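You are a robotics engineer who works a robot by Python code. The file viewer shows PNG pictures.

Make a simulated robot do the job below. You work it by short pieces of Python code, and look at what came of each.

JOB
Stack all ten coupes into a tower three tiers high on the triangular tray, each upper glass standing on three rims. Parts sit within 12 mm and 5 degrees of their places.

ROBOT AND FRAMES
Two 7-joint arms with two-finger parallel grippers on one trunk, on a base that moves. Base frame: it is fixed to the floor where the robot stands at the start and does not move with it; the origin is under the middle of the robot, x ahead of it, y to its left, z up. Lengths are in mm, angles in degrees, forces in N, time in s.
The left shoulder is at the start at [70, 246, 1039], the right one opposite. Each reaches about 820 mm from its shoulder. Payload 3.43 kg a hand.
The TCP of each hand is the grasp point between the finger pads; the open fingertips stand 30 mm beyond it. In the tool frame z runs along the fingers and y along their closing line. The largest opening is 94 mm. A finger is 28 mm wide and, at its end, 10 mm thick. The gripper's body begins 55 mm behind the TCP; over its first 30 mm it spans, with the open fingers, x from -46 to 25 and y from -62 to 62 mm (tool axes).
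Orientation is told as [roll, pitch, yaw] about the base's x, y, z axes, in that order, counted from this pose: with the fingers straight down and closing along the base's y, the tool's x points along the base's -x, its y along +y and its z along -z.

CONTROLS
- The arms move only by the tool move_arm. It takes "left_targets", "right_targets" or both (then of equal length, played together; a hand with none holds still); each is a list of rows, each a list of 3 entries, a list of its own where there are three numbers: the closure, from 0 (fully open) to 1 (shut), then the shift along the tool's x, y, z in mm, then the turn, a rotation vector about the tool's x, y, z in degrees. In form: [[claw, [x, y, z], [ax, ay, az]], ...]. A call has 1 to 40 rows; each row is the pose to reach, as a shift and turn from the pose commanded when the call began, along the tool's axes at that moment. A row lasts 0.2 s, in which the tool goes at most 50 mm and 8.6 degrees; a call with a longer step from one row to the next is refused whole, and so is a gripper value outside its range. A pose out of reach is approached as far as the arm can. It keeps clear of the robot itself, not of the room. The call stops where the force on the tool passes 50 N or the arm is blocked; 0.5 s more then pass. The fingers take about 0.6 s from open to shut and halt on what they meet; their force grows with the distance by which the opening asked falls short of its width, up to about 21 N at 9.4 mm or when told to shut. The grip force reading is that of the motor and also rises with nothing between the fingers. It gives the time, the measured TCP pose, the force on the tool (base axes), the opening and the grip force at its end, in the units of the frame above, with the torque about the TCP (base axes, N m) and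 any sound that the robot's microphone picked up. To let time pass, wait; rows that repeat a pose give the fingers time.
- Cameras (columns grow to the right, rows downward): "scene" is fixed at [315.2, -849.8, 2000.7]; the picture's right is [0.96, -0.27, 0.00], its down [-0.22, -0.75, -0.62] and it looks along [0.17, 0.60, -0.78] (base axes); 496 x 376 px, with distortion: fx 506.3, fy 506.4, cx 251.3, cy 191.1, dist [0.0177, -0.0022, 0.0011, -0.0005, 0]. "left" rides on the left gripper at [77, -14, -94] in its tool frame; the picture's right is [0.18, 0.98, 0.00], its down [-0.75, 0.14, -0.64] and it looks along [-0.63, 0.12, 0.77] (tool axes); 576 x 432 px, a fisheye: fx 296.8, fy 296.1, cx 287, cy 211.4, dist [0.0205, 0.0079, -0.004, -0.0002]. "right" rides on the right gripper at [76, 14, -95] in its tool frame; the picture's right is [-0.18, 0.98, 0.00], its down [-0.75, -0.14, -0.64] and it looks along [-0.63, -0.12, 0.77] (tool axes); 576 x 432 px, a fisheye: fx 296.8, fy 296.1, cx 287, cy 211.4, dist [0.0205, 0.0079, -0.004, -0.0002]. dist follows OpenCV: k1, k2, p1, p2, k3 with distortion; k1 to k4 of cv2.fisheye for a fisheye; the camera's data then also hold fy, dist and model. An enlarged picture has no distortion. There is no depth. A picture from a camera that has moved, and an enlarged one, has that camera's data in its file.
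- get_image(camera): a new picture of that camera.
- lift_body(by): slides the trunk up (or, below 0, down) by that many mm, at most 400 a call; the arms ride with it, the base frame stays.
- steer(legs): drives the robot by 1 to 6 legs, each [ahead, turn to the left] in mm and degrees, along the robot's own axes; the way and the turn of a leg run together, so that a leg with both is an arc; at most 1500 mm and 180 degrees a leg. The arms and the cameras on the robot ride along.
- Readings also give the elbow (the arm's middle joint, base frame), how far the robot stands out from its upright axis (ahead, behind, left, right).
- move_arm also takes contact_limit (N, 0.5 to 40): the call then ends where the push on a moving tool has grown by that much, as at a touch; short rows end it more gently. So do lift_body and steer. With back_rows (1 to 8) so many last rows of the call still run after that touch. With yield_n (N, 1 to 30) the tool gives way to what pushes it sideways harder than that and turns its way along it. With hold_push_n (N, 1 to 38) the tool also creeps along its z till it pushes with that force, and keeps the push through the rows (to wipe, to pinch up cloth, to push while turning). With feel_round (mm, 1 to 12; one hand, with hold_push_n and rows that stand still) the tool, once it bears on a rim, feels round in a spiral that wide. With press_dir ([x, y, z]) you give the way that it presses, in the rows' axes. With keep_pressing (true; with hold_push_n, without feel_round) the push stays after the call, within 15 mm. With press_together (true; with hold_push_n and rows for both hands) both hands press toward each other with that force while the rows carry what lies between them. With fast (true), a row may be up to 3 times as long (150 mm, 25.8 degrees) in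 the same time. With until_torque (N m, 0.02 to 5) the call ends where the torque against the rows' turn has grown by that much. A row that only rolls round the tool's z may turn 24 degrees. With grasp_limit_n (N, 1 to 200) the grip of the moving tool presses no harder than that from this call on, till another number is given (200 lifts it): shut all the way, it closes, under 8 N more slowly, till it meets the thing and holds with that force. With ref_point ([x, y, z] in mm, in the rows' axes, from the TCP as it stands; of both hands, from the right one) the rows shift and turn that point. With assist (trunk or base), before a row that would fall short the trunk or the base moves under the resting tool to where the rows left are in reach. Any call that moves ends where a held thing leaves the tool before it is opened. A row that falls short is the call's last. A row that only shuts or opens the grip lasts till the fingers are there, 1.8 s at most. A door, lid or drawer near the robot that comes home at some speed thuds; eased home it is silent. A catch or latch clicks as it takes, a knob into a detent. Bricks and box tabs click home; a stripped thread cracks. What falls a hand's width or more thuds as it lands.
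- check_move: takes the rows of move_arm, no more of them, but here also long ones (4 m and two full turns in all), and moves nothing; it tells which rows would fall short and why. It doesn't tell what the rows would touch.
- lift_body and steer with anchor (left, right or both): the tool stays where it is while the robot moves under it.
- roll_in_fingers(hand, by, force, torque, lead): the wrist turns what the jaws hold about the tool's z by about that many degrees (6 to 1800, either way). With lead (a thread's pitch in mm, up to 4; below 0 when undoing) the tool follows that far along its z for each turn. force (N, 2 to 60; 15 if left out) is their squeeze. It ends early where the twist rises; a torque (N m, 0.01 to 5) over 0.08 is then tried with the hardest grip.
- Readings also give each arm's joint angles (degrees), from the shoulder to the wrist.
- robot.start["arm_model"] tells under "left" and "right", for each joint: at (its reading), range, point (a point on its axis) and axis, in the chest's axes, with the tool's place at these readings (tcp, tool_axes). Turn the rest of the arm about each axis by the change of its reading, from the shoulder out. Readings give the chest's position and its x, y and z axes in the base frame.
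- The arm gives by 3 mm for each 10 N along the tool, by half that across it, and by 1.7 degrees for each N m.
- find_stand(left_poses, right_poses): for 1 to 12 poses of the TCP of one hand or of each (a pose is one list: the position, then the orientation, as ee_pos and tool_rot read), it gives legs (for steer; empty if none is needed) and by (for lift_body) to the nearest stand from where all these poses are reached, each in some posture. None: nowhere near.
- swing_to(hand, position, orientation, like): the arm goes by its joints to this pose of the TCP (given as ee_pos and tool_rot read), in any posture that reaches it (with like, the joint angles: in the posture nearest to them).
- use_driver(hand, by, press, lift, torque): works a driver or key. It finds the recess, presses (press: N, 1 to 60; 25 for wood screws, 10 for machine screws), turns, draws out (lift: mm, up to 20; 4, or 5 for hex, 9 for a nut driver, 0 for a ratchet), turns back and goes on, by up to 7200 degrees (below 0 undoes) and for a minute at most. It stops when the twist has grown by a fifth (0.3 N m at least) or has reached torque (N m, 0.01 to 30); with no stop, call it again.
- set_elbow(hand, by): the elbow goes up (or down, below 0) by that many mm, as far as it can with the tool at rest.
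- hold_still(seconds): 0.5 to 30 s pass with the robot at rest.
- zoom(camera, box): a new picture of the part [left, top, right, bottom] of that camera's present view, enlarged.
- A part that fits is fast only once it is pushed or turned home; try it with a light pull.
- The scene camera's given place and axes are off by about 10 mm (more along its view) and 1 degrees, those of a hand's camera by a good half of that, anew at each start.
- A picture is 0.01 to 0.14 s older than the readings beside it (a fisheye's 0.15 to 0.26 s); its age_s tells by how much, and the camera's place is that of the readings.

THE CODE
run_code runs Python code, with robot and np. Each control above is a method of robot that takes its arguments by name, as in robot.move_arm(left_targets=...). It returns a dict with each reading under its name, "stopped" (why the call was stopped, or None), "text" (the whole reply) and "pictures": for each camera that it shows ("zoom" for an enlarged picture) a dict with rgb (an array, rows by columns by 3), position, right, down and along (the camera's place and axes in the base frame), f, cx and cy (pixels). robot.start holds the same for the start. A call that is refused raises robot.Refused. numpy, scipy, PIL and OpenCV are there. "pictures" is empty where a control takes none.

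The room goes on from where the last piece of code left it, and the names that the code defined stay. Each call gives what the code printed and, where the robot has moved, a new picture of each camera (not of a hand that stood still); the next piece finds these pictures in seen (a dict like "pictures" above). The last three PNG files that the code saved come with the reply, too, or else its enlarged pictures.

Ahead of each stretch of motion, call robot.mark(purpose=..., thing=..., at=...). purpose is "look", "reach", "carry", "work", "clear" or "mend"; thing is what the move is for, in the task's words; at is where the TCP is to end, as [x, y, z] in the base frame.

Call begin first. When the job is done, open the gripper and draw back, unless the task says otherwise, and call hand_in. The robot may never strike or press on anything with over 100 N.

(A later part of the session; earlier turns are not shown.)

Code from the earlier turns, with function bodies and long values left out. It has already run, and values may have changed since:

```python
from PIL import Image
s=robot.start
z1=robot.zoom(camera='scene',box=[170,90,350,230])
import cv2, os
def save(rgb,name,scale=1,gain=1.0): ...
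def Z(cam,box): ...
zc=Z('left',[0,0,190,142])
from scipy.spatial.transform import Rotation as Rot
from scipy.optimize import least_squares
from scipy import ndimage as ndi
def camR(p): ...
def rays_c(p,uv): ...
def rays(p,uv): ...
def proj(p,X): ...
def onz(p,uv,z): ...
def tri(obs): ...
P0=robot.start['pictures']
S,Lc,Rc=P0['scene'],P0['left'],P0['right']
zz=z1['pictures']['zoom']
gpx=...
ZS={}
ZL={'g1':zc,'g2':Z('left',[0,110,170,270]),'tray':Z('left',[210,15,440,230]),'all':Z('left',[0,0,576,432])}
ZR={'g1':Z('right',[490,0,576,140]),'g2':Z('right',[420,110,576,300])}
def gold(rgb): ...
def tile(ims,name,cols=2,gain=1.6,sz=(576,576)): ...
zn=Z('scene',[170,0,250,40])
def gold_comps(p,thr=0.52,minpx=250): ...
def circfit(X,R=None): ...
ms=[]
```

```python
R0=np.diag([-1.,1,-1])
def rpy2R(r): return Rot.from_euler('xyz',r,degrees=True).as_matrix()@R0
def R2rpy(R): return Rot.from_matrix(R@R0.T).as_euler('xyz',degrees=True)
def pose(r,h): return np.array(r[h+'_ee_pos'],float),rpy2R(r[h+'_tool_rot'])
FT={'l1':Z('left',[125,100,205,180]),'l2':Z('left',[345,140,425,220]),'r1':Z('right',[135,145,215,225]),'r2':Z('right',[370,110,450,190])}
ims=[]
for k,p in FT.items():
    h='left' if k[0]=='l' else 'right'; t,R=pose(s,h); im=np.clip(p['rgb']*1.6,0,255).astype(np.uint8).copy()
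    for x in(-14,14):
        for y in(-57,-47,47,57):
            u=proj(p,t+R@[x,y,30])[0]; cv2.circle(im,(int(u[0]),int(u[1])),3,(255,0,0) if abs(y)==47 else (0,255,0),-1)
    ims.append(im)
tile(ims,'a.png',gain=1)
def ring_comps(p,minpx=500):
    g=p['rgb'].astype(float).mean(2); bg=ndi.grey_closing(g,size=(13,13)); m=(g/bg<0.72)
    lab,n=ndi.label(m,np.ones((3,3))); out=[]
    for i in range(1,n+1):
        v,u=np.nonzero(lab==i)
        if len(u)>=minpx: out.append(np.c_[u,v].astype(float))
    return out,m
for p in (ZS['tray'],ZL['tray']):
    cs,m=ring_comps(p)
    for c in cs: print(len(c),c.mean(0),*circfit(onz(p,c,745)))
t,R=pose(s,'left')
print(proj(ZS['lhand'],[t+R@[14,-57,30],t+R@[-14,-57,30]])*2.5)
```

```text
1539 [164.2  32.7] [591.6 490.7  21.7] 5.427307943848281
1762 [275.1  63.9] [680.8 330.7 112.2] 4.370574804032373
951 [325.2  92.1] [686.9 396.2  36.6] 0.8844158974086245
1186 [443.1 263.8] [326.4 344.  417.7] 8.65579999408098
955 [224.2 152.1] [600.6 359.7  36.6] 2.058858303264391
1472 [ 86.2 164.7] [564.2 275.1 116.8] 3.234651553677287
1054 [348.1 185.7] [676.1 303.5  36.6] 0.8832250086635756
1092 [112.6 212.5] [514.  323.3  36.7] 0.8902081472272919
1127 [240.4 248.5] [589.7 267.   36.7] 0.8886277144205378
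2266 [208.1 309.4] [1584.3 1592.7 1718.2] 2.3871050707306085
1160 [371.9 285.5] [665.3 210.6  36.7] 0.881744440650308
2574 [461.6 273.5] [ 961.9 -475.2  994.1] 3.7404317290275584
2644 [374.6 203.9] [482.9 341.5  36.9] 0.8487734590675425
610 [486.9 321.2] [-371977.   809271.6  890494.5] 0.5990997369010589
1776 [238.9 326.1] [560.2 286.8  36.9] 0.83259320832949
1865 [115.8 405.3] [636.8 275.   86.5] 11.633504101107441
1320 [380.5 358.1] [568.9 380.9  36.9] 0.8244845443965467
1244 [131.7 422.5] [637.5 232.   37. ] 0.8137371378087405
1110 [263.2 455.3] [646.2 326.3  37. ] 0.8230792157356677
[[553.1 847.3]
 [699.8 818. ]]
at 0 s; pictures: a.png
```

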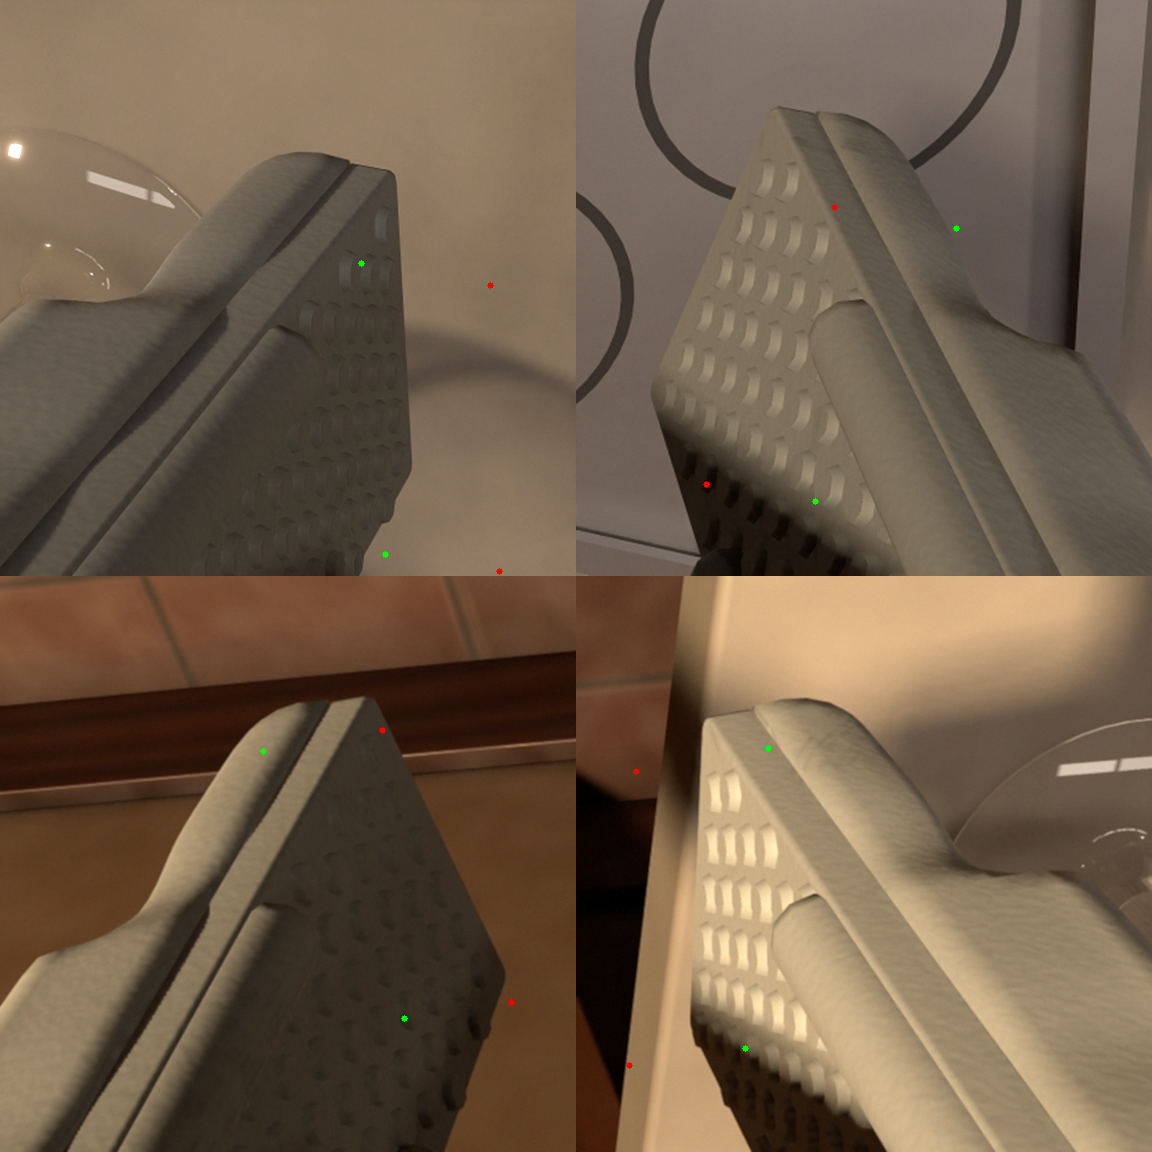

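```python
GK=list('ABCDEFGHIJ')
# observation: (cam, toolpose, pic(nominal), rays in nominal base frame, kind, id)
def mk(cam,p,st):
    q={k:v for k,v in p.items()}; q['cam']=cam
    q['tp']=pose(st,cam) if cam!='scene' else (np.zeros(3),np.eye(3)); return q
def corr(q,cal):
    c=cal[q['cam']]; t,R=q['tp']; dR=R@Rot.from_rotvec(np.radians(c[3:6])).as_matrix()@R.T
    o=dict(q); o['position']=q['position']+R@c[:3]
    for k in('right','down','along'): o[k]=dR@q[k]
    o['dR']=dR
    return o
rng=np.random.default_rng(0)
def sub(c,n=120): return c[rng.choice(len(c),min(n,len(c)),replace=False)]
OBS=[];PTS=[]
G0={}
for k in GK:
    cs,_=gold_comps(ZS[k]); c=max(cs,key=len); G0[k]=circfit(onz(ZS[k],c,845))[0][:2]
    q=mk('scene',ZS[k],s); OBS.append((q,rays(q,sub(c,400)),'rim',k))
for cam,D,thr in(('left',ZL,.52),('right',ZR,.56)):
    for kk in('g1','g2'):
        q=mk(cam,D[kk],s); acc={}
        for c in gold_comps(q,thr,100)[0]:
            X=onz(q,c,845); off=np.array([-22,3]) if cam=='left' else np.array([-8,35])
            e={k:np.abs(np.hypot(*(X[:,:2]-G0[k]-off).T)-45).mean() for k in GK}; k=min(e,key=e.get)
            if e[k]<15: acc.setdefault(k,[]).append(c)
        for k,cs in acc.items():
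            c=np.vstack(cs); print(cam,kk,k,len(c))
            if len(c)>450: OBS.append((q,rays(q,sub(c,400)),'rim',k))
# rings: 0 near corner,1 mid right edge,2 far right corner,3 mid far edge,4 far left corner,5 mid left edge
def ringxy(T):
    cx,cy,a,pch=T[:4]; a=np.radians(a); C=[np.array([cx,cy])+2*pch/np.sqrt(3)*np.array([np.cos(a+i*2*np.pi/3),np.sin(a+i*2*np.pi/3)]) for i in range(3)]
    return np.array([C[0],(C[0]+C[1])/2,C[1],(C[1]+C[2])/2,C[2],(C[2]+C[0])/2])
T0=[600,318,175,94.5]
for cam,p in(('scene',ZS['tray']),('left',ZL['tray'])):
    q=mk(cam,p,s)
    for c in ring_comps(p)[0]:
        f,e=circfit(onz(p,c,745))
        if abs(f[2]-36.8)<1 and e<1:
            i=int(np.argmin(np.linalg.norm(ringxy(T0)-f[:2],axis=1))); OBS.append((q,rays(q,sub(c,400)),'ring',i)); print(cam,i)
for k,pts in {'l1':[((14,-47),(394,170)),((-14,-47),(412,467))],'l2':[((14,47),(200,105)),((-14,47),(74,390))],'r1':[((14,-47),(371,119)),((-14,-47),(506,398))],'r2':[((14,47),(128,142)),((-14,47),(114,444))]}.items():
    h='left' if k[0]=='l' else 'right'; t,R=pose(s,h); q=mk(h,FT[k],s)
    for (x,y),uv in pts: PTS.append((q,rays(q,uv)[0],t+R@[x,y,30],0.6))
t,R=pose(s,'left'); q=mk('scene',ZS['lhand'],s); PTS.append((q,rays(q,(765/2.5,901/2.5))[0],t+R@[0,-56,29.5],1.2))
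def unpack(x): return {'scene':x[0:6],'left':x[6:12],'right':x[12:18]},x[18],x[19],x[20:26],dict(zip(GK,x[26:46].reshape(10,2)))
def circ_res(o,d,c,z,R):
    t=(z-o[2])/d[:,2]; X=o+d*t[:,None]; v=X[:,:2]-c; r=np.hypot(*v.T); n=v/r[:,None]
    tang=np.c_[-n[:,1],n[:,0],np.zeros(len(n))]; m=np.cross(d,tang); m/=np.linalg.norm(m,axis=1)[:,None]
    return (r-R)*np.abs((m[:,:2]*n).sum(1))
def res(x):
    cal,zr,Rr,T,G=unpack(x); out=[x[0:3]/8,x[3:6]/.8,x[6:9]/5,x[9:12]/.5,x[12:15]/5,x[15:18]/.5]
    for q,d,kind,i in OBS:
        o=corr(q,cal); dd=d@o['dR'].T
        e=circ_res(o['position'],dd,G[i],zr,Rr) if kind=='rim' else circ_res(o['position'],dd,ringxy(T)[i],T[4],T[5])
        out.append(e/np.sqrt(len(e))*5)
    for q,d,X,sg in PTS:
        o=corr(q,cal); dd=o['dR']@d; v=X-o['position']; out.append((v-dd*(v@dd))/sg)
    return np.concatenate(out)
x0=np.r_[np.zeros(18),845,44.5,T0,745,36.8,np.array([G0[k] for k in GK]).ravel()]
sol=least_squares(res,x0); XS=sol.x; sd=np.sqrt(np.diag(np.linalg.inv(sol.jac.T@sol.jac)))
np.set_printoptions(precision=2)
CAL,zr,Rr,T,G=unpack(XS); print(CAL,zr,Rr,T,G,sep='\n'); print(sd); print(ringxy(T)); print(sol.fun[-27:].reshape(-1,3))
for q,d,kind,i in OBS:
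    o=corr(q,CAL); dd=d@o['dR'].T; z=zr if kind=='rim' else T[4]; X=o['position']+dd*((z-o['position'][2])/dd[:,2])[:,None]
    f,e=circfit(X); print(q['cam'],kind,i,f[:2]-(G[i] if kind=='rim' else ringxy(T)[i]),round(f[2],2))
```

```text
left g1 A 2942
left g1 B 2579
left g1 G 740
left g2 C 872
left g2 F 1601
right g1 H 1399
right g2 H 357
right g2 I 879
right g2 G 1447
right g2 F 1058
scene 4
scene 3
scene 0
scene 1
scene 2
left 0
left 1
left 5
left 2
left 3
{'scene': array([ 0.98, -8.36,  7.07,  0.48, -0.36,  1.75]), 'left': array([-7.67,  6.67, -2.2 , -0.1 ,  0.12, -0.4 ]), 'right': array([-5.58, -1.81,  5.48,  0.42, -0.35,  0.35])}
849.3569633891284
45.14171834422098
[600.02 341.15 175.04  95.87 742.68  37.4 ]
{'A': array([403.15, 112.87]), 'B': array([467.  , -21.72]), 'C': array([633.5 ,  49.36]), 'D': array([837.93, 264.98]), 'E': array([791.78,  75.06]), 'F': array([ 777.39, -139.12]), 'G': array([ 629.19, -206.23]), 'H': array([ 423.36, -233.69]), 'I': array([ 569.76, -362.43]), 'J': array([ 714.64, -366.66])}
[2.08 1.84 2.52 0.09 0.09 0.08 0.49 0.38 0.71 0.07 0.09 0.08 0.53 0.49 0.7  0.13 0.11 0.08 0.74 0.08 0.69 0.6  0.1  0.19 1.01 0.1  0.55 0.5  0.59
 0.51 0.65 0.46 0.89 0.94 0.85 0.73 0.94 0.62 0.8  0.57 0.68 0.64 0.79 0.59 1.04 0.7 ]
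[[489.74 350.72]
 [568.31 295.79]
 [646.88 240.85]
 [655.17 336.36]
 [663.45 431.87]
 [576.59 391.3 ]]
[[-0.54  0.47 -0.39]
 [ 0.91  0.64  0.4 ]
 [-0.7  -0.56 -0.56]
 [ 0.46 -0.4   0.13]
 [-0.76  0.16 -0.44]
 [ 0.51  0.41  0.15]
 [-0.74 -0.5  -0.49]
 [ 1.2  -0.73  0.63]
 [-0.01  1.13  1.13]]
scene rim A [-0.11  0.13] 45.16
scene rim B [ 0.09 -0.09] 45.09
scene rim C [ 0.04 -0.03] 45.1
scene rim D [-0.06 -0.04] 45.12
scene rim E [-0.02 -0.02] 45.18
scene rim F [0.07 0.  ] 45.13
scene rim G [ 0.08 -0.07] 45.01
scene rim H [0.16 0.05] 45.03
scene rim I [-0.08  0.08] 45.06
scene rim J [0.01 0.01] 45.21
left rim A [ 0.1  -0.24] 45.17
left rim B [-0.21  0.26] 45.05
left rim G [0.63 0.24] 45.8
left rim C [0.48 0.38] 45.7
left rim F [-0.01  0.02] 45.4
right rim H [0.01 0.01] 45.32
right rim I [ 0.97 -0.7 ] 45.98
right rim G [-0.1   0.04] 45.22
right rim F [-0.11  0.04] 45.42
scene ring 4 [0.01 0.01] 37.44
scene ring 3 [ 0.05 -0.04] 37.41
scene ring 0 [-0.04 -0.04] 37.42
scene ring 1 [-0.09  0.1 ] 37.36
scene ring 2 [0.09 0.02] 37.43
left ring 0 [-0.03 -0.  ] 37.33
left ring 1 [-0.08  0.08] 37.43
left ring 5 [ 0.05 -0.13] 37.35
left ring 2 [0.11 0.02] 37.48
left ring 3 [-0.08  0.03] 37.41
at 0 s; pictures: none, as the robot has not moved
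```

```python
def Zat(cam,st,X,half):
    base=(seen[cam] if ('seen' in globals() and cam in seen) else P0[cam])
    u=proj(corr(mk(cam,base,st),CAL),X)[0]; H,W=base['rgb'].shape[:2]
    hv=half*(0.756 if cam=='scene' else 1)
    b=[max(0,u[0]-half),max(0,u[1]-hv),min(W,u[0]+half),min(H,u[1]+hv)]
    return mk(cam,Z(cam,b),st)
def rectify(q,c,z0=725,z1=880,w=60,sc=6):
    o=corr(q,CAL); v=np.r_[c-o['position'][:2],0]; v/=np.linalg.norm(v); e=np.array([v[1],-v[0],0])
    a,z=np.meshgrid(np.arange(-w,w,1/sc),np.arange(z1,z0,-1/sc)); X=np.r_[c,0]+a.reshape(-1,1)*e+z.reshape(-1,1)*[0,0,1]
    uv=proj(o,X).astype(np.float32); im=cv2.remap(q['rgb'],uv[:,0].reshape(a.shape),uv[:,1].reshape(a.shape),cv2.INTER_CUBIC)
    im=np.clip(im*1.7,0,255).astype(np.uint8)
    for zz_ in range(int(np.ceil(z0/10)*10),int(z1),10):
        y=int((z1-zz_)*sc); cv2.line(im,(0,y),(25,y),(255,255,255),1); cv2.putText(im,str(zz_),(28,y+4),0,.45,(255,255,255)); cv2.circle(im,(w*sc,y),1,(0,255,0),-1)
    print('elev',np.degrees(np.arctan2(o['position'][2]-(z0+75),np.linalg.norm(c-o['position'][:2]))))
    return im
qG=Zat('right',s,[*G['G'],800],55); qF=Zat('left',s,[*G['G'],790],50); qD=Zat('scene',s,[*G['D'],795],40)
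Image.fromarray(np.hstack([rectify(qG,G['G']),rectify(qF,G['G'])])).save('a.png')
Image.fromarray(np.hstack([rectify(qD,G['D'],700,890),rectify(mk('scene',ZS['G'],s),G['G'],680,870)])).save('b.png')
```

```text
elev 33.301619707616894
elev 31.503934042847415
elev 44.86913550307253
elev 60.00381835149579
at 0 s; pictures: a.png, b.png
```

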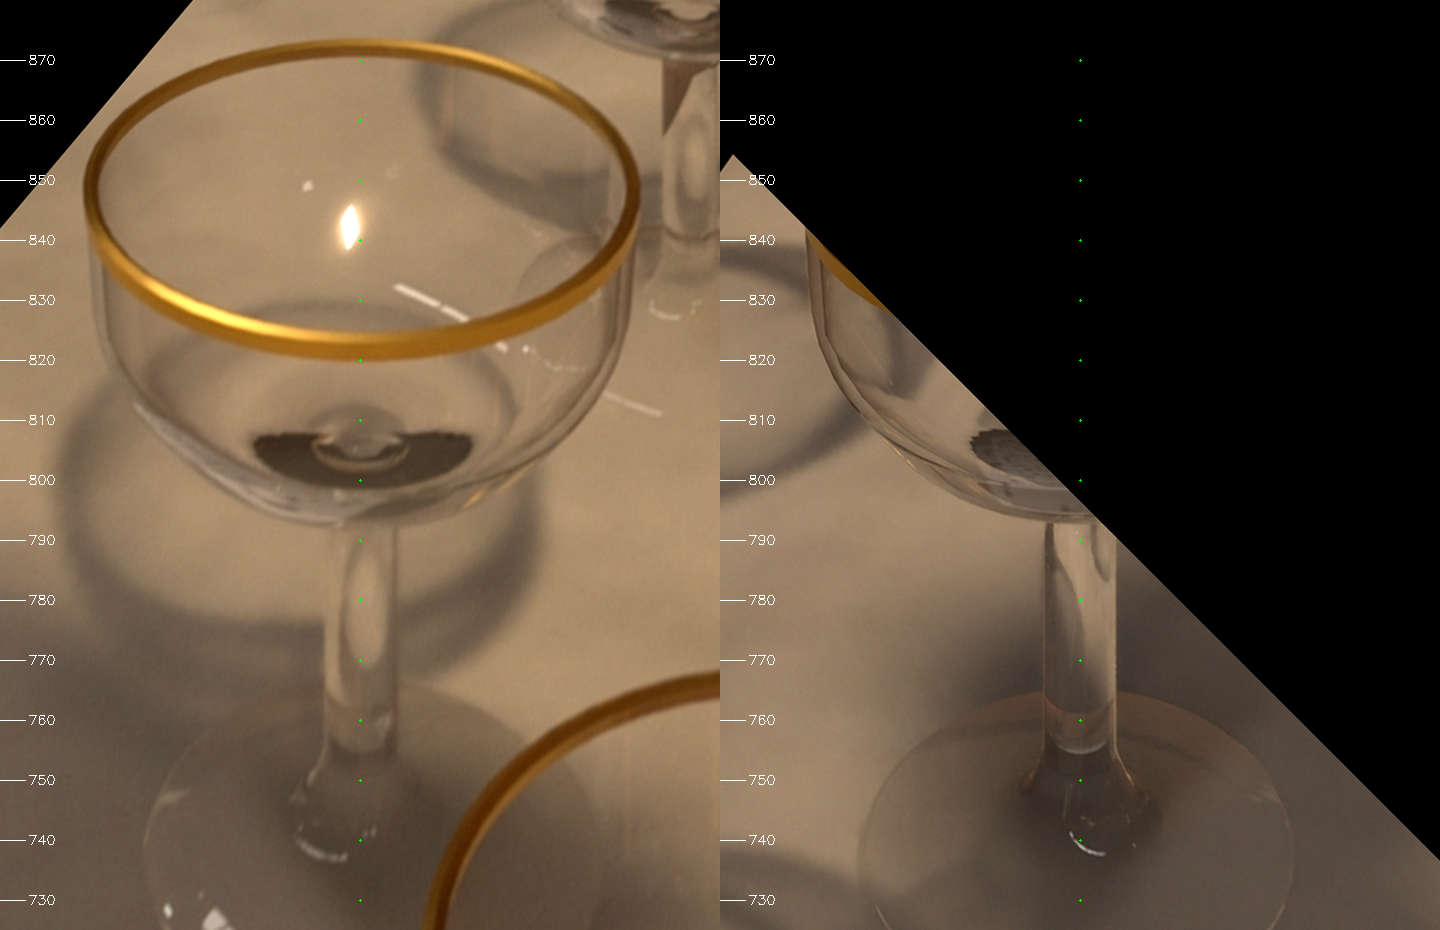

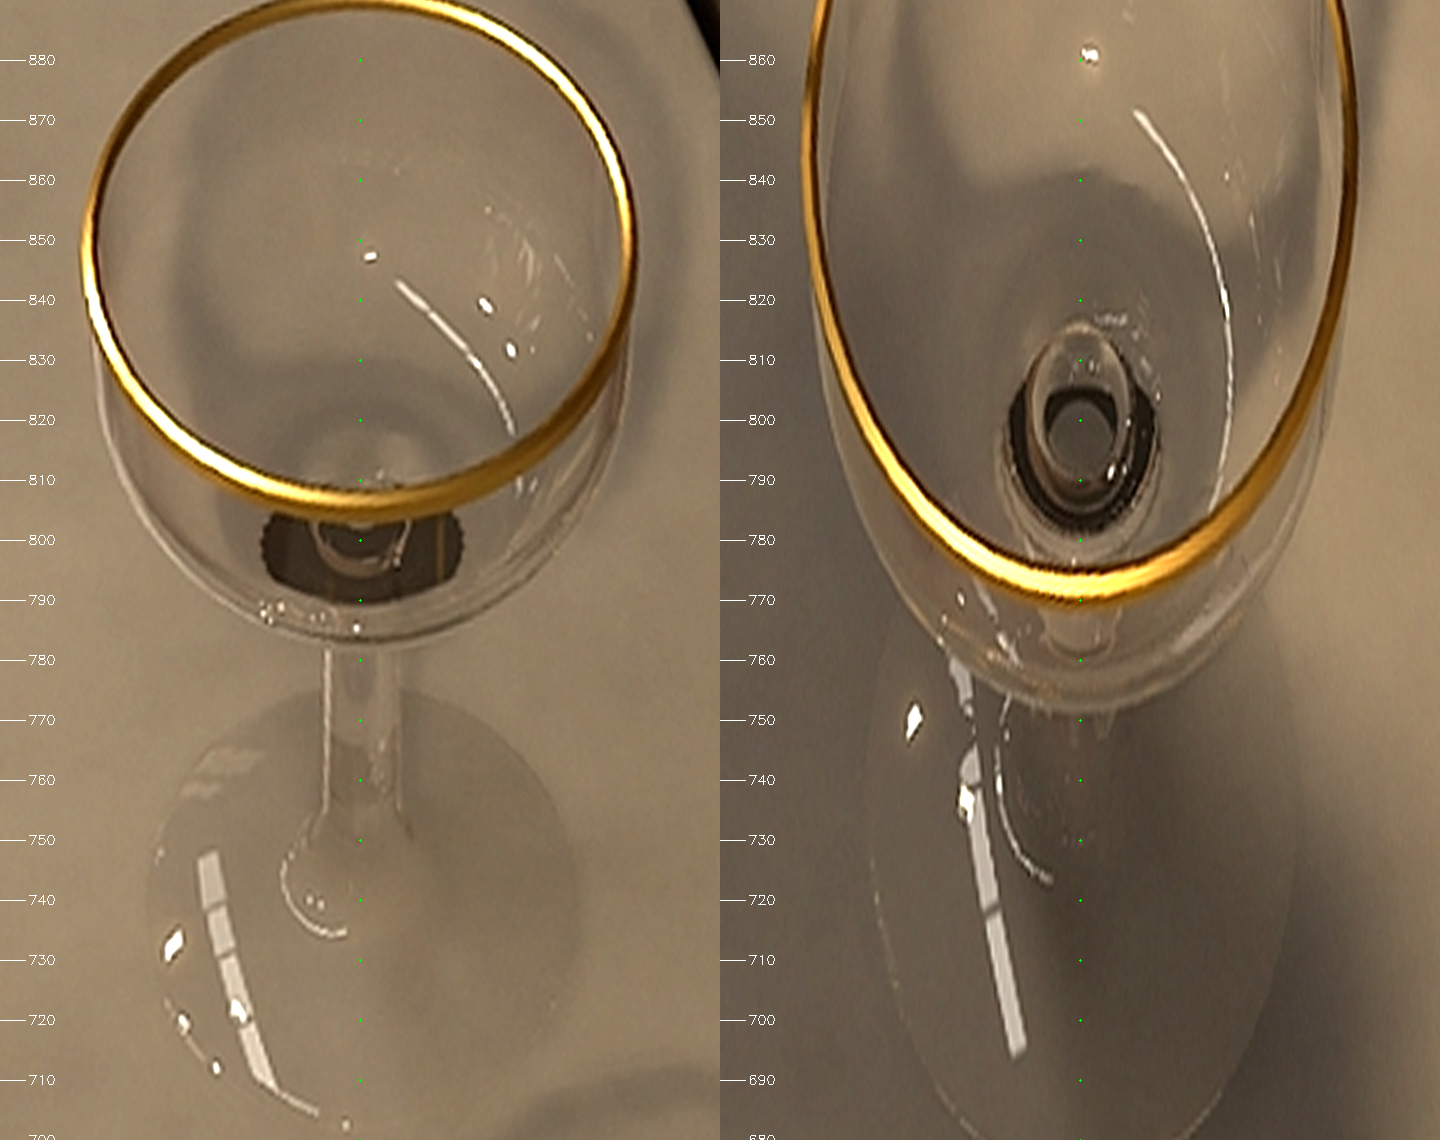

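```python
PITCH=24.; SOFF=14.; ZG=776.; HG=112.
def Rt(hd,p=None): return rpy2R([0,-(90-(PITCH if p is None else p)),hd])
def tcp_for(X,hd,p=None): R=Rt(hd,p); return np.array(X,float)-SOFF*R[:,2],R
CMD={'left':pose(s,'left'),'right':pose(s,'right')}
def row(h,t,R,c,base=None):
    t0,Rb=base or CMD[h]
    return [float(c),[float(v) for v in Rb.T@(t-t0)],[float(v) for v in Rot.from_matrix(Rb.T@R).as_rotvec(degrees=True)]]
print(Rt(0))
RG=ringxy([T[0],T[1],T[2],98.5]); print(RG)
T2={'a':RG[[3,4,5]].mean(0),'b':RG[[1,2,3]].mean(0),'c':RG[[0,1,5]].mean(0)}
def chk(h,X,hd):
    r=robot.check_move(**{h+'_targets':[row(h,*tcp_for(X,hd),0.5)]}); return r
r=chk('left',[*G['D'],ZG],1); print(r)
for nm,h,X,hd in [('A','left',[*G['A'],ZG],-60),('E','left',[*G['E'],ZG],-10),('r1','right',[*RG[1],ZG+4],45),('r0','right',[*RG[0],ZG+4],48),('r2','right',[*RG[2],ZG+4],40),('Tb','right',[*T2['b'],ZG+116],44),('Tc','right',[*T2['c'],ZG+116],48),('top','right',[*T[:2],ZG+228],48),('top+','right',[*T[:2],ZG+258],48),('H','right',[*G['H'],ZG],50),('I','right',[*G['I'],ZG],0)]:
    print(nm,chk(h,X,hd)['text'])
So=corr(mk('scene',S,s),CAL)
print(onz(So,np.array([(410,200),(793,162),(1072,876),(462,900)])/2.5,738.7))
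```

```text
[[-0.41  0.    0.91]
 [ 0.    1.    0.  ]
 [-0.91  0.   -0.41]]
[[486.71 350.98]
 [567.44 294.54]
 [648.16 238.1 ]
 [656.68 336.23]
 [665.19 434.36]
 [575.95 392.67]]
{'stopped': None, 'text': 'every row is in reach', 'every row is in reach': '', 'pictures': {}}
A every row is in reach
E every row is in reach
r1 every row is in reach
r0 right hand would fall short: row 1 (row 1: the arm would meet the robot's body; short by 627.0 mm and 54.0 degrees; the last pose is in reach with the trunk moved by -50.0 mm; with assist the robot looks for a place from which the rows are in reach)
r2 every row is in reach
Tb right hand would fall short: row 1 (row 1: the arm would meet the robot's body; short by 40.0 mm and 4.0 degrees; the last pose is in reach with the trunk moved by 50.0 mm; with assist the robot looks for a place from which the rows are in reach)
Tc right hand would fall short: row 1 (row 1: the arm would meet the robot's body; short by 631.0 mm and 55.0 degrees; another posture of the arm reaches the last pose; with assist the robot looks for a place from which the rows are in reach)
top right hand would fall short: row 1 (row 1: the arm would meet the robot's body; short by 630.0 mm and 55.0 degrees; no clear posture reaches the last pose from here; it does with the base 100.0 mm ahead and 0.0 to the left and the trunk moved by 150.0; with assist the robot looks for a place from which the rows are in reach)
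top+ right hand would fall short: row 1 (row 1: the arm would meet the robot's body; short by 640.0 mm and 56.0 degrees; no clear posture reaches the last pose from here; it does with the base 100.0 mm ahead and 0.0 to the left and the trunk moved by 150.0; with assist the robot looks for a place from which the rows are in reach)
H every row is in reach
I every row is in reach
[[ 378.2   756.61  738.7 ]
 [ 990.62  703.77  738.7 ]
 [ 885.39 -485.17  738.7 ]
 [ 274.39 -357.94  738.7 ]]
at 0 s; pictures: scene
```

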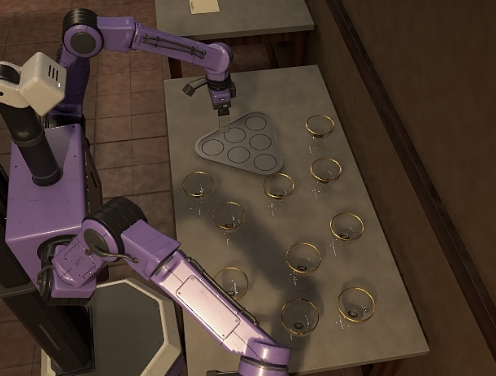

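```python
from scipy.interpolate import BSpline
ZT=738.7
WORLD={k:np.r_[G[k],ZT] for k in GK}   # foot centres
ST=dict(s)
PROF=np.array([(0,0),(36.3,0),(36.3,3),(12,8),(6,17),(6,56),(10,64),(31,73.5),(38,81),(44,92),(46.4,110),(46.4,112.3),(0,112.3)])
from matplotlib.path import Path as MP
```

```text
Traceback (most recent call last):
  File "code10", line 7, in <module>
    from matplotlib.path import Path as MP
ModuleNotFoundError: No module named 'matplotlib'
at 0 s; pictures: none, as the robot has not moved
```

```python
_m=np.zeros((1400,700),np.uint8); cv2.fillPoly(_m,[np.round(np.c_[PROF[:,0]*2,PROF[:,1]*2+600]).astype(np.int32)],1)
SDF=(ndi.distance_transform_edt(1-_m)-ndi.distance_transform_edt(_m))/2
def gdist(X,f):
    r=np.hypot(X[:,0]-f[0],X[:,1]-f[1]); z=X[:,2]-f[2]
    return SDF[np.clip(np.round(z*2+600).astype(int),0,1399),np.clip(np.round(r*2).astype(int),0,699)]
def box(x,y,z,st=6):
    g=[np.linspace(a,b,max(2,int(abs(b-a)/st)+1)) for a,b in(x,y,z)]; P=np.stack(np.meshgrid(*g,indexing='ij'),-1); m=np.ones(P.shape[:3],bool); m[1:-1,1:-1,1:-1]=False; return P[m]
def handpts(h,gap):
    sy=-14 if h=='left' else 14; g=gap/2
    fing=np.vstack([box((-14,14),(sg*g,sg*(g+t_)),zz_) for sg in(1,-1) for t_,zz_ in((10,(15,30)),(16,(-55,15)))])
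    body=np.vstack([box((-46,25),(-62,62),(-120,-55)),box((64,108),(sy-20,sy+20),(-126,-82))])
    return fing,body
def clear(h,path,held=None,skip=()):
    best={}
    def upd(n,k,d,i):
        if n not in best or d<best[n][0]: best[n]=(round(float(d),1),k,i)
    for i,(t,R,c) in enumerate(path):
        fing,body=handpts(h,max(12,94*(1-c))); parts={'fing':(t+fing@R.T,0),'body':(t+body@R.T,0),'wrist':(t+np.outer([-130,-160,-190,-215],R[:,2]),52)}
        if held is not None:
            a=np.linspace(0,2*np.pi,48,endpoint=False); f=t+SOFF*R[:,2]-[0,0,ZG-ZT]
            parts['held']=(f+np.vstack([np.c_[r*np.cos(a),r*np.sin(a),z+0*a] for r,z in PROF[[1,7,8,9,10,11]]]),0)
        for n,(X,rad) in parts.items():
            upd(n+'_z','table',X[:,2].min()-rad-ZT,i)
            for k,f in WORLD.items():
                if k!=held and k not in skip: upd(n,k,gdist(X,f).min()-rad,i)
    return best
def gp(h,st=None):
    t,R=pose(st or ST,h); return t+SOFF*R[:,2],R
def plan(h,wps,c0,c1=None,vmax=42,wmax=7.0,acc=9,vend=0,blend=60,start=None,cspan=(0,1)):
    """wps: list of (grip point, R); corners are rounded; returns rows as (tcp,R,closure)"""
    W=[start or gp(h)]+[(np.array(p,float),R) for p,R in wps]; Rb=W[0][1]; k=vmax/wmax
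    Q=np.array([np.r_[p,Rot.from_matrix(R@Rb.T).as_rotvec(degrees=True)*k] for p,R in W]); pts=[Q[0]]
    for i in range(1,len(Q)-1):
        a,b=Q[i-1]-Q[i],Q[i+1]-Q[i]; la,lb=np.linalg.norm(a),np.linalg.norm(b); bl=blend[i-1] if np.ndim(blend) else blend
        A=Q[i]+a/la*min(bl,la*(.8 if i==1 else .5)); B=Q[i]+b/lb*min(bl,lb*(.8 if i==len(Q)-2 else .5))
        pts+=[(1-u)**2*A+2*u*(1-u)*Q[i]+u*u*B for u in np.linspace(0,1,25)]
    pts=np.array(pts+[Q[-1]]); L=np.r_[0,np.cumsum(np.linalg.norm(np.diff(pts,axis=0),axis=1)+1e-9)]
    ss=np.linspace(0,L[-1],1500); v=np.minimum(vmax,np.minimum(np.sqrt(2*acc*ss+1),np.sqrt(2*acc*.7*(L[-1]-ss)+1+vend**2)))
    tt=np.r_[0,np.cumsum(np.diff(ss)/((v[1:]+v[:-1])/2))]; n=max(1,int(np.ceil(tt[-1]))); sr=np.interp(np.arange(1,n+1)*tt[-1]/n,tt,ss); out=[]
    for x in sr:
        q=np.array([np.interp(x,L,pts[:,j]) for j in range(6)]); R=Rot.from_rotvec(q[3:]/k,degrees=True).as_matrix()@Rb
        u=np.clip((x/L[-1]-cspan[0])/(cspan[1]-cspan[0]),0,1)
        out.append((q[:3]-SOFF*R[:,2],R,c0 if c1 is None else c0+(c1-c0)*u))
    return out
def rows(h,path): b=pose(ST,h); return [row(h,t,R,c,b) for t,R,c in path]
def test(h,path,held=None):
    print(len(path),'rows',clear(h,path,held)); st=max(1,int(np.ceil(len(path)/39)))
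    pp=path[::-1][::st][::-1]; tx=robot.check_move(**{h+'_targets':rows(h,pp)})['text']; print(tx); return tx.startswith('every')
def show(h,r):
    print('t',r['time_s'],'stopped',r['stopped'],'| grip pt',gp(h,r)[0],'rot',r[h+'_tool_rot'],'F',r[h+'_wrist_force'],'T',r[h+'_ft_torque'],'gap',r[h+'_finger_gap'],r[h+'_grip_force'],'q',r[h+'_joint angles'],'elbow',r[h+'_elbow'],'chest',r['chest position'])
    ex=[l for l in r['text'].split('\n') if l.split(':')[0] not in s]
    if ex: print('  ',ex)
LAST={}
def go(h,path,**kw):
    global ST
    r=robot.move_arm(**{h+'_targets':rows(h,path)},**kw); ST={**ST,**r}; LAST.update(r['pictures']); show(h,r); return r
CO=1-42/94
def pre(k,hd,back=88):
    R=Rt(hd); return np.r_[WORLD[k][:2],ZG]-back*R[:,2],R
p,R=pre('D',1)
path=plan('left',[(p-50*R[:,2]+[0,0,15],R),(p,R)],0,CO,cspan=(.1,.8)); test('left',path)
test('left',path+plan('left',[pre('D',1,0)],CO,start=(p,R)))
```

```text
18 rows {'fing_z': (53.8, 'table', 17), 'fing': (23.0, 'D', 17), 'body_z': (13.5, 'table', 17), 'body': (83.8, 'D', 17), 'wrist_z': (79.7, 'table', 17), 'wrist': (109.7, 'A', 14)}
every row is in reach
25 rows {'fing_z': (18.0, 'table', 24), 'fing': (9.2, 'D', 22), 'body_z': (-22.3, 'table', 24), 'body': (-2.0, 'D', 24), 'wrist_z': (43.9, 'table', 24), 'wrist': (33.9, 'D', 24)}
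every row is in reach
at 0 s; pictures: scene
```

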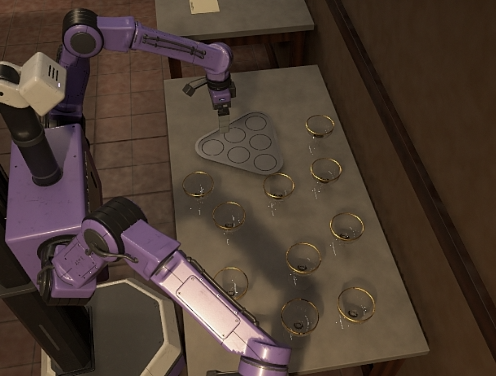

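```python
def Rt(hd,p=None): return rpy2R([0,-(90-(PITCH if p is None else p)),hd])@np.diag([-1.,-1,1])
AM=s['arm_model']
def fk(h,q,chest=None):
    m=AM[h]; R=np.eye(3); t=np.zeros(3); P=[];A=[]
    if chest is None: chest=(np.array(ST['chest position']),np.array(ST['chest axes']).T)
    t,R=chest[0].astype(float),chest[1]
    for i in range(7):
        a=np.array(m['axis'][i]); a/=np.linalg.norm(a); p=np.array(m['point'][i]); P.append(t+R@p); A.append(R@a)
        Ri=cv2.Rodrigues(a*np.radians(q[i]-m['at'][i]))[0]; t=t+R@(p-Ri@p); R=R@Ri
    return t+R@m['tcp'],R@np.array(m['tool_axes']).T,np.array(P),np.array(A)
def ik(h,t,R,q0,chest=None,it=60):
    q=np.array(q0,float); lo,hi=np.array(AM[h]['range']).T
    for _ in range(it):
        tt,RR,P,A=fk(h,q,chest); e=np.r_[t-tt,200*cv2.Rodrigues(R@RR.T)[0].ravel()]
        if np.linalg.norm(e)<.1: break
        J=np.vstack([np.cross(A,tt-P).T,200*A.T]); dq=J.T@np.linalg.solve(J@J.T+25*np.eye(6),e)
        dq*=min(1,.3/np.abs(dq).max()); q=np.clip(q+np.degrees(dq),lo,hi)
    return q,np.linalg.norm(e)
def family(h,X,hd,chest=None,n=60,p=None):
    t,R=tcp_for(X,hd,p); lo,hi=np.array(AM[h]['range']).T; out=[]
    for _ in range(n):
        q0=rng.uniform(lo,hi); q0[0]=rng.uniform(40,165); q0[1]=rng.uniform(-20,60); q0[2]=rng.uniform(-100,100)
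        q,e=ik(h,t,R,q0,chest)
        if e<.3: out.append(np.r_[q,fk(h,q,chest)[2][3]])
    return np.array(sorted(out,key=lambda a:(a[5]>0,a[8])))
np.set_printoptions(precision=0)
for nm,X,hd in[('D',[*G['D'],ZG],1),('r4',[*RG[4],ZG+4],17),('A',[*G['A'],ZG],-60)]:
    print(nm); print(family('left',X,hd,n=36))
np.set_printoptions(precision=1)
```

```text
D
[[  83.  -17.  -61.   39.  162.  -19.   89.  351.  187.  988.]
 [  83.   19.   59.   39. -153.  -18.  -77.  348.  319.  991.]
 [  62.  -16. -122.   39.  -21.   26.  -52.  329.  189.  918.]
 [  85.  -15.  -53.   39.  -27.   18. -109.  353.  193.  997.]
 [  86.  -15.  -52.   39.  -27.   18. -110.  354.  193.  998.]
 [  88.  -13.  -42.   39.  -25.   17. -120.  356.  202. 1007.]
 [  88.  -13.  -42.   39.  -25.   16. -121.  356.  202. 1008.]
 [  90.  -10.  -32.   39.  -22.   15. -133.  359.  213. 1015.]
 [  91.   -9.  -30.   39.  -22.   15. -135.  359.  215. 1017.]
 [  92.   -7.  -22.   39.  -19.   14. -145.  360.  224. 1021.]
 [  93.   -2.   -9.   39.  -12.   13. -166.  361.  241. 1026.]
 [  94.   -1.   -6.   39.   -9.   13. -172.  361.  246. 1027.]
 [  92.   11.   25.   39.    9.   14.  138.  358.  287. 1020.]
 [  89.   15.   38.   39.   14.   15.  119.  355.  302. 1011.]
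 [  88.   15.   41.   39.   15.   15.  115.  354.  305. 1008.]
 [  58.   16.  136.   39.    7.   27.   27.  322.  308.  906.]
 [  83.   20.   61.   39.   18.   18.   91.  347.  320.  989.]
 [  80.   21.   69.   39.   18.   19.   84.  345.  324.  981.]
 [  77.   22.   77.   39.   18.   20.   76.  342.  327.  971.]
 [  68.   22.  103.   39.   14.   23.   54.  333.  327.  942.]
 [  73.   22.   90.   39.   16.   22.   64.  337.  328.  957.]]
r4
[[  58.   67.  101.   94. -164.  -49.  -77.  193.  501.  970.]
 [ 110.  -12.  -33.   94.  -16.   48. -152.  349.  201. 1111.]
 [ 116.    1.  -20.   94.  -15.   48. -172.  342.  262. 1142.]
 [ 116.    1.  -20.   94.  -15.   48. -172.  342.  262. 1142.]
 [ 116.    1.  -20.   94.  -15.   48. -172.  342.  262. 1142.]
 [ 116.    1.  -20.   94.  -15.   48. -172.  342.  262. 1142.]
 [ 120.   13.  -11.   94.  -14.   47.  172.  329.  315. 1152.]
 [ 120.   13.  -11.   94.  -14.   47.  172.  329.  315. 1152.]
 [ 121.   27.    0.   94.  -13.   47.  153.  307.  377. 1147.]
 [ 121.   32.    5.   94.  -12.   47.  146.  297.  398. 1139.]
 [ 120.   38.   10.   94.  -12.   47.  138.  287.  419. 1130.]
 [ 119.   43.   15.   94.  -11.   47.  131.  276.  437. 1118.]
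 [ 116.   48.   22.   94.  -11.   47.  123.  263.  455. 1101.]
 [ 109.   56.   34.   94.  -10.   48.  111.  243.  478. 1072.]
 [ 100.   62.   48.   94.  -10.   48.  101.  228.  491. 1046.]
 [  78.   67.   76.   94.  -10.   49.   87.  207.  501. 1003.]
 [  76.   67.   79.   94.  -10.   49.   86.  205.  501.  999.]]
A
[[ 124.  -23.  -13.  134.  164. -109.   43.  309.  139. 1166.]
 [ 124.  -23.  -13.  134.  164. -109.   43.  309.  139. 1166.]
 [ 125.  -21.  -12.  134.  162. -107.   41.  311.  148. 1170.]
 [ 125.  -20.  -12.  134.  161. -107.   40.  311.  151. 1171.]
 [ 125.  -19.  -11.  134.  160. -105.   39.  312.  158. 1174.]
 [ 129.   20.   -0.  134.  129.  -66.    7.  301.  344. 1187.]
 [ 127.   47.    9.  134.  113.  -38.  -12.  248.  456. 1134.]
 [ 119.   65.   20.  134.  105.  -20.  -24.  201.  504. 1079.]
 [ 102.   75.   39.  134.  105.   -8.  -36.  167.  521. 1036.]
 [  96.   77.   45.  134.  109.   -6.  -42.  160.  523. 1027.]
 [  76.   79.   67.  134.  158.   -2.  -96.  145.  526. 1008.]
 [  70.   80.   73.  134. -164.   -2. -135.  142.  526. 1003.]
 [  70.   80.   73.  134. -164.   -2. -135.  142.  526. 1003.]
 [  62.   80.   81.  134. -129.   -3. -171.  137.  527.  998.]
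 [ 128.   37.    5.  134.  -87.   49.  150.  272.  418. 1160.]
 [ 104.   74.   37.  134.  -80.    9.  140.  169.  520. 1039.]
 [  97.   76.   45.  134.  -75.    6.  135.  160.  523. 1028.]
 [  87.   78.   55.  134.  -63.    4.  123.  152.  525. 1017.]
 [  82.   79.   60.  134.  -51.    3.  111.  149.  525. 1013.]
 [  76.   79.   66.  134.  -26.    2.   86.  145.  526. 1008.]
 [  75.   80.   68.  134.  -18.    2.   78.  144.  526. 1007.]
 [  74.   80.   68.  134.  -12.    2.   72.  144.  526. 1006.]
 [  70.   80.   73.  134.   17.    2.   42.  141.  526. 1003.]]
at 0 s; pictures: none, as the robot has not moved
```

```python
def swing_sim(h,X,hd,like,held=None):
    t,R=tcp_for(X,hd); q1,e=ik(h,t,R,like); q0=np.array(ST[h+'_joint angles']); print('q1',q1,e,'elbow',fk(h,q1)[2][3])
    path=[]; t0=pose(ST,h)[0]; dev=0
    for u in np.linspace(0,1,21):
        tt,RR,P,A=fk(h,q0+(q1-q0)*u); path.append((tt,RR,0)); w=np.clip((tt-t0)@(t-t0)/np.sum((t-t0)**2),0,1); dev=max(dev,np.linalg.norm(tt-t0-w*(t-t0)))
        if round(u*20)%2==0: print(tt,P[3],P[5])
    print(dev,clear(h,path,held)); return t,R,q1
p,R=pre('D',5,200); print(p)
t,R,q1=swing_sim('left',p+[0,0,45],5,[110,30,25,80,0,40,125])
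np.set_printoptions(precision=0)
print(family('right',[*G['G'],ZG],0,n=24)); np.set_printoptions(precision=1)
```

```text
[655.9 249.1 857.3]
q1 [136.4  30.7  22.1 111.1   9.2  50.2 115.8] 0.00026323670199148564 elbow [ 265.8  384.7 1204.2]
[503.1 241.9 999.2] [ 188.   257.7 1304.5] [ 503.   241.9 1189.2]
[526.7 220.5 976.1] [ 199.4  270.9 1298.3] [ 505.7  242.5 1163.6]
[549.6 201.9 958.3] [ 210.2  284.1 1291. ] [ 506.7  242.5 1138.9]
[571.4 187.5 945.3] [ 220.4  297.2 1282.8] [ 506.1  241.9 1115.3]
[591.6 178.4 936.2] [ 229.7  310.2 1273.6] [ 504.   241.  1092.8]
[609.8 175.1 930.1] [ 238.2  323.1 1263.7] [ 500.7  239.8 1071.5]
[625.2 178.2 925.7] [ 245.8  335.8 1252.9] [ 496.3  238.5 1051.6]
[637.1 187.6 922.2] [ 252.4  348.3 1241.5] [ 490.9  237.  1033. ]
[644.6 202.9 918.6] [ 258.   360.7 1229.5] [ 484.6  235.5 1015.7]
[646.9 223.4 914. ] [ 262.5  372.8 1217. ] [477.7 234.1 999.9]
[643.2 247.9 908. ] [ 265.8  384.7 1204.2] [470.3 232.8 985.4]
71.15123575477777 {'fing_z': (125.8, 'table', 13), 'fing': (50.5, 'C', 13), 'body_z': (147.0, 'table', 17), 'body': (101.9, 'C', 19), 'wrist_z': (170.2, 'table', 20), 'wrist': (110.0, 'A', 20)}
[[ 114.   29.   27.  108. -159.  -63.  -24.  318. -375. 1121.]
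 [ 124.   -8.    2.  108. -157.  -59.   17.  325. -206. 1174.]
 [ 124.  -15.   -3.  108. -157.  -58.   25.  320. -172. 1170.]
 [ 123.  -22.   -7.  108. -157.  -57.   33.  312. -140. 1161.]
 [  71.   53.   82.  108.  -19.   64.   78.  255. -461.  970.]
 [  49.   52.  108.  108.  -21.   64.   64.  227. -457.  913.]
 [  83.   51.   68.  108.  -18.   64.   86.  270. -455. 1003.]
 [  92.   48.   57.  108.  -17.   64.   93.  282. -446. 1030.]
 [ 105.   41.   41.  108.  -15.   64.  106.  301. -420. 1075.]
 [ 111.   34.   32.  108.  -14.   64.  116.  312. -394. 1105.]]
at 0 s; pictures: none, as the robot has not moved
```

```python
hd=5; X=np.array([690,252,925.])
t,R=tcp_for(X,hd); q1,e=ik('left',t,R,[125,28,25,100,9,45,115]); print(q1,e)
def mark(purpose,thing,X,hd): robot.mark(purpose=purpose,thing=thing,at=[round(float(v),1) for v in tcp_for(X,hd)[0]])
mark('reach','first coupe',[*G['D'],ZG],hd)
r=robot.swing_to(hand='left',position=t.tolist(),orientation=R2rpy(R).tolist(),like=q1.tolist()); ST={**ST,**r}; show('left',r); print(R2rpy(R))
```

```text
[135.4  29.4  24.1 103.3  16.7  43.9 111.8] 5.869582980583758e-05
t 2.8 stopped None | grip pt [689.7 251.2 924.4] rot [0.1, 66.1, -174.8] F [0.1, 0.7, 0.6] T [0.01, -0.01, -0.01] gap 94.1 0.1 q [134.2, 31.4, 26.1, 103.3, 16.3, 45.0, 109.1] elbow [269.7, 385.8, 1195.9] chest [0.7, 0.2, 1038.8]
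[   0.   66. -175.]
at 3 s; pictures: scene, left
```

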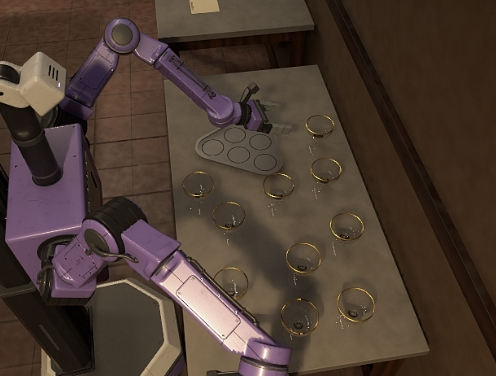

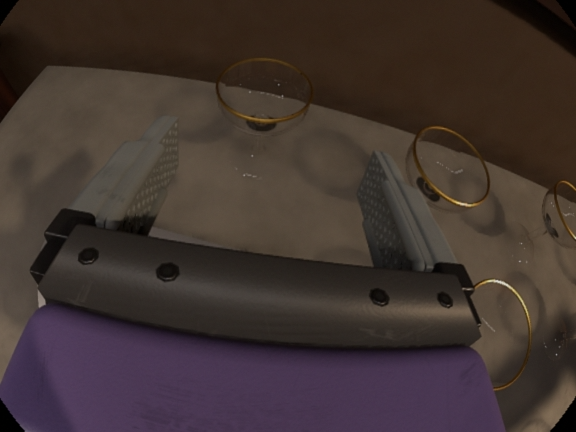

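```python
def fresh(cam):
    r=robot.get_image(camera=cam); p=r['pictures'][cam]; return mk(cam,p,ST)
A48=np.linspace(0,2*np.pi,180,endpoint=False)
def circle(c,z,R): return np.c_[c[0]+R*np.cos(A48),c[1]+R*np.sin(A48),z+0*A48]
def zoom_on(base,X,m=12):
    uv=proj(corr(base,CAL),X); H,W=base['rgb'].shape[:2]
    b=[max(0,uv[:,0].min()-m),max(0,uv[:,1].min()-m),min(W,uv[:,0].max()+m),min(H,uv[:,1].max()+m)]
    return mk(base['cam'],Z(base['cam'],b),ST)
def rimpts(q,c,z,win=5.,R=None):
    """centre line of the gold band, searched across the predicted circle"""
    o=corr(q,CAL); X=circle(c,z,R or Rr); uv=proj(o,X); tg=np.roll(uv,-1,0)-np.roll(uv,1,0); tg/=np.linalg.norm(tg,axis=1)[:,None]; n=np.c_[tg[:,1],-tg[:,0]]
    d=X-o['position']; d/=np.linalg.norm(d,axis=1)[:,None]; m=np.cross(d,np.c_[-np.sin(A48),np.cos(A48),0*A48]); m/=np.linalg.norm(m,axis=1)[:,None]
    ppm=np.abs(((proj(o,X+m)-uv)*n).sum(1)); a=ndi.gaussian_filter(q['rgb'].astype(float),(.6,.6,0)); g=(a[...,0]+a[...,1]-2*a[...,2])/(a[...,0]+a[...,1]+2*a[...,2]+20); H,W=g.shape; out=[]
    ss=np.linspace(-win,win,int(win*16)+1)
    for i in range(len(X)):
        P=uv[i]+np.outer(ss*ppm[i],n[i])
        if P.min()<0 or P[:,0].max()>W-1 or P[:,1].max()>H-1 or d[i]@o['along']<.15: continue
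        v=ndi.map_coordinates(g,[P[:,1],P[:,0]],order=1); bg=max(v[:6].mean(),v[-6:].mean())
        if v.max()-bg<.14: continue
        k=np.nonzero(v>bg+.45*(v.max()-bg))[0]; w=ss[k[-1]]-ss[k[0]]
        if 1.7<w<4.8 and k[0]>2 and k[-1]<len(ss)-3: out.append(uv[i]+(ss[k[-1]]+ss[k[0]])/2*ppm[i]*n[i])
    return np.array(out).reshape(-1,2)
def rimfit(q,c,z,win=6.,freez=False):
    o=corr(q,CAL); c=np.array(c[:2],float)
    for w in (win,4.):
        uv=rimpts(q,c,z,w)
        if len(uv)<15: return None
        d=rays(o,uv); f=least_squares(lambda x:circ_res(o['position'],d,x[:2],x[2] if freez else z,Rr),np.r_[c,z],loss='cauchy',f_scale=.4); c=f.x[:2]; z=f.x[2] if freez else z
    ok=np.abs(f.fun)<.8
    return np.r_[c,z],uv[ok],float(np.std(f.fun[ok]))
def draw(q,circs=(),pts=(),gain=1.7):
    im=np.clip(q['rgb']*gain,0,255).astype(np.uint8).copy(); o=corr(q,CAL)
    for c,z,R in circs:
        for u in proj(o,circle(c,z,R))[::3]:
            if np.abs(u).max()<5000: cv2.circle(im,(int(round(u[0])),int(round(u[1]))),1,(0,255,0),-1)
    for u in pts: cv2.circle(im,(int(round(u[0])),int(round(u[1]))),1,(0,80,255),-1)
    return im
b=fresh('left'); ims=[]; new=[]
for k in 'DECF':
    q=zoom_on(b,np.vstack([circle(G[k],zr,47),circle(G[k],ZT,37)]) if k=='D' else circle(G[k],zr,47)); f=rimfit(q,G[k],zr)
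    if f: print(k,f[0][:2]-G[k],len(f[1]),f[2],rimfit(q,G[k],zr,freez=True)[0]-np.r_[G[k],zr]); new.append((q,rays(q,f[1]),'rim',k))
    ims.append(draw(q,[(G[k],zr,Rr),(G[k],ZT,36.3)],f[1] if f else ()))
tile(ims,'a.png',gain=1)
qs=mk('scene',Z('scene',[215,75,315,150]),ST); t,R=pose(ST,'left'); fi,bo=handpts('left',94)
save(draw(qs,pts=proj(corr(qs,CAL),[t+R@[x,y,30] for x in(-14,14) for y in(-57,-47,47,57)]+[t-190*R[:,2]])),'b.png',2.4)
```

```text
D [-6.2 12.3] 111 0.4459278180567997 [-4.2 11.9 -2.1]
E [8.4 5. ] 28 0.46041196691209607 [ 0.8 17.  11.2]
C [ 9.2 -6.2] 67 0.19718975239659933 [8.5 0.8 4.8]
at 3 s; pictures: a.png, b.png
```

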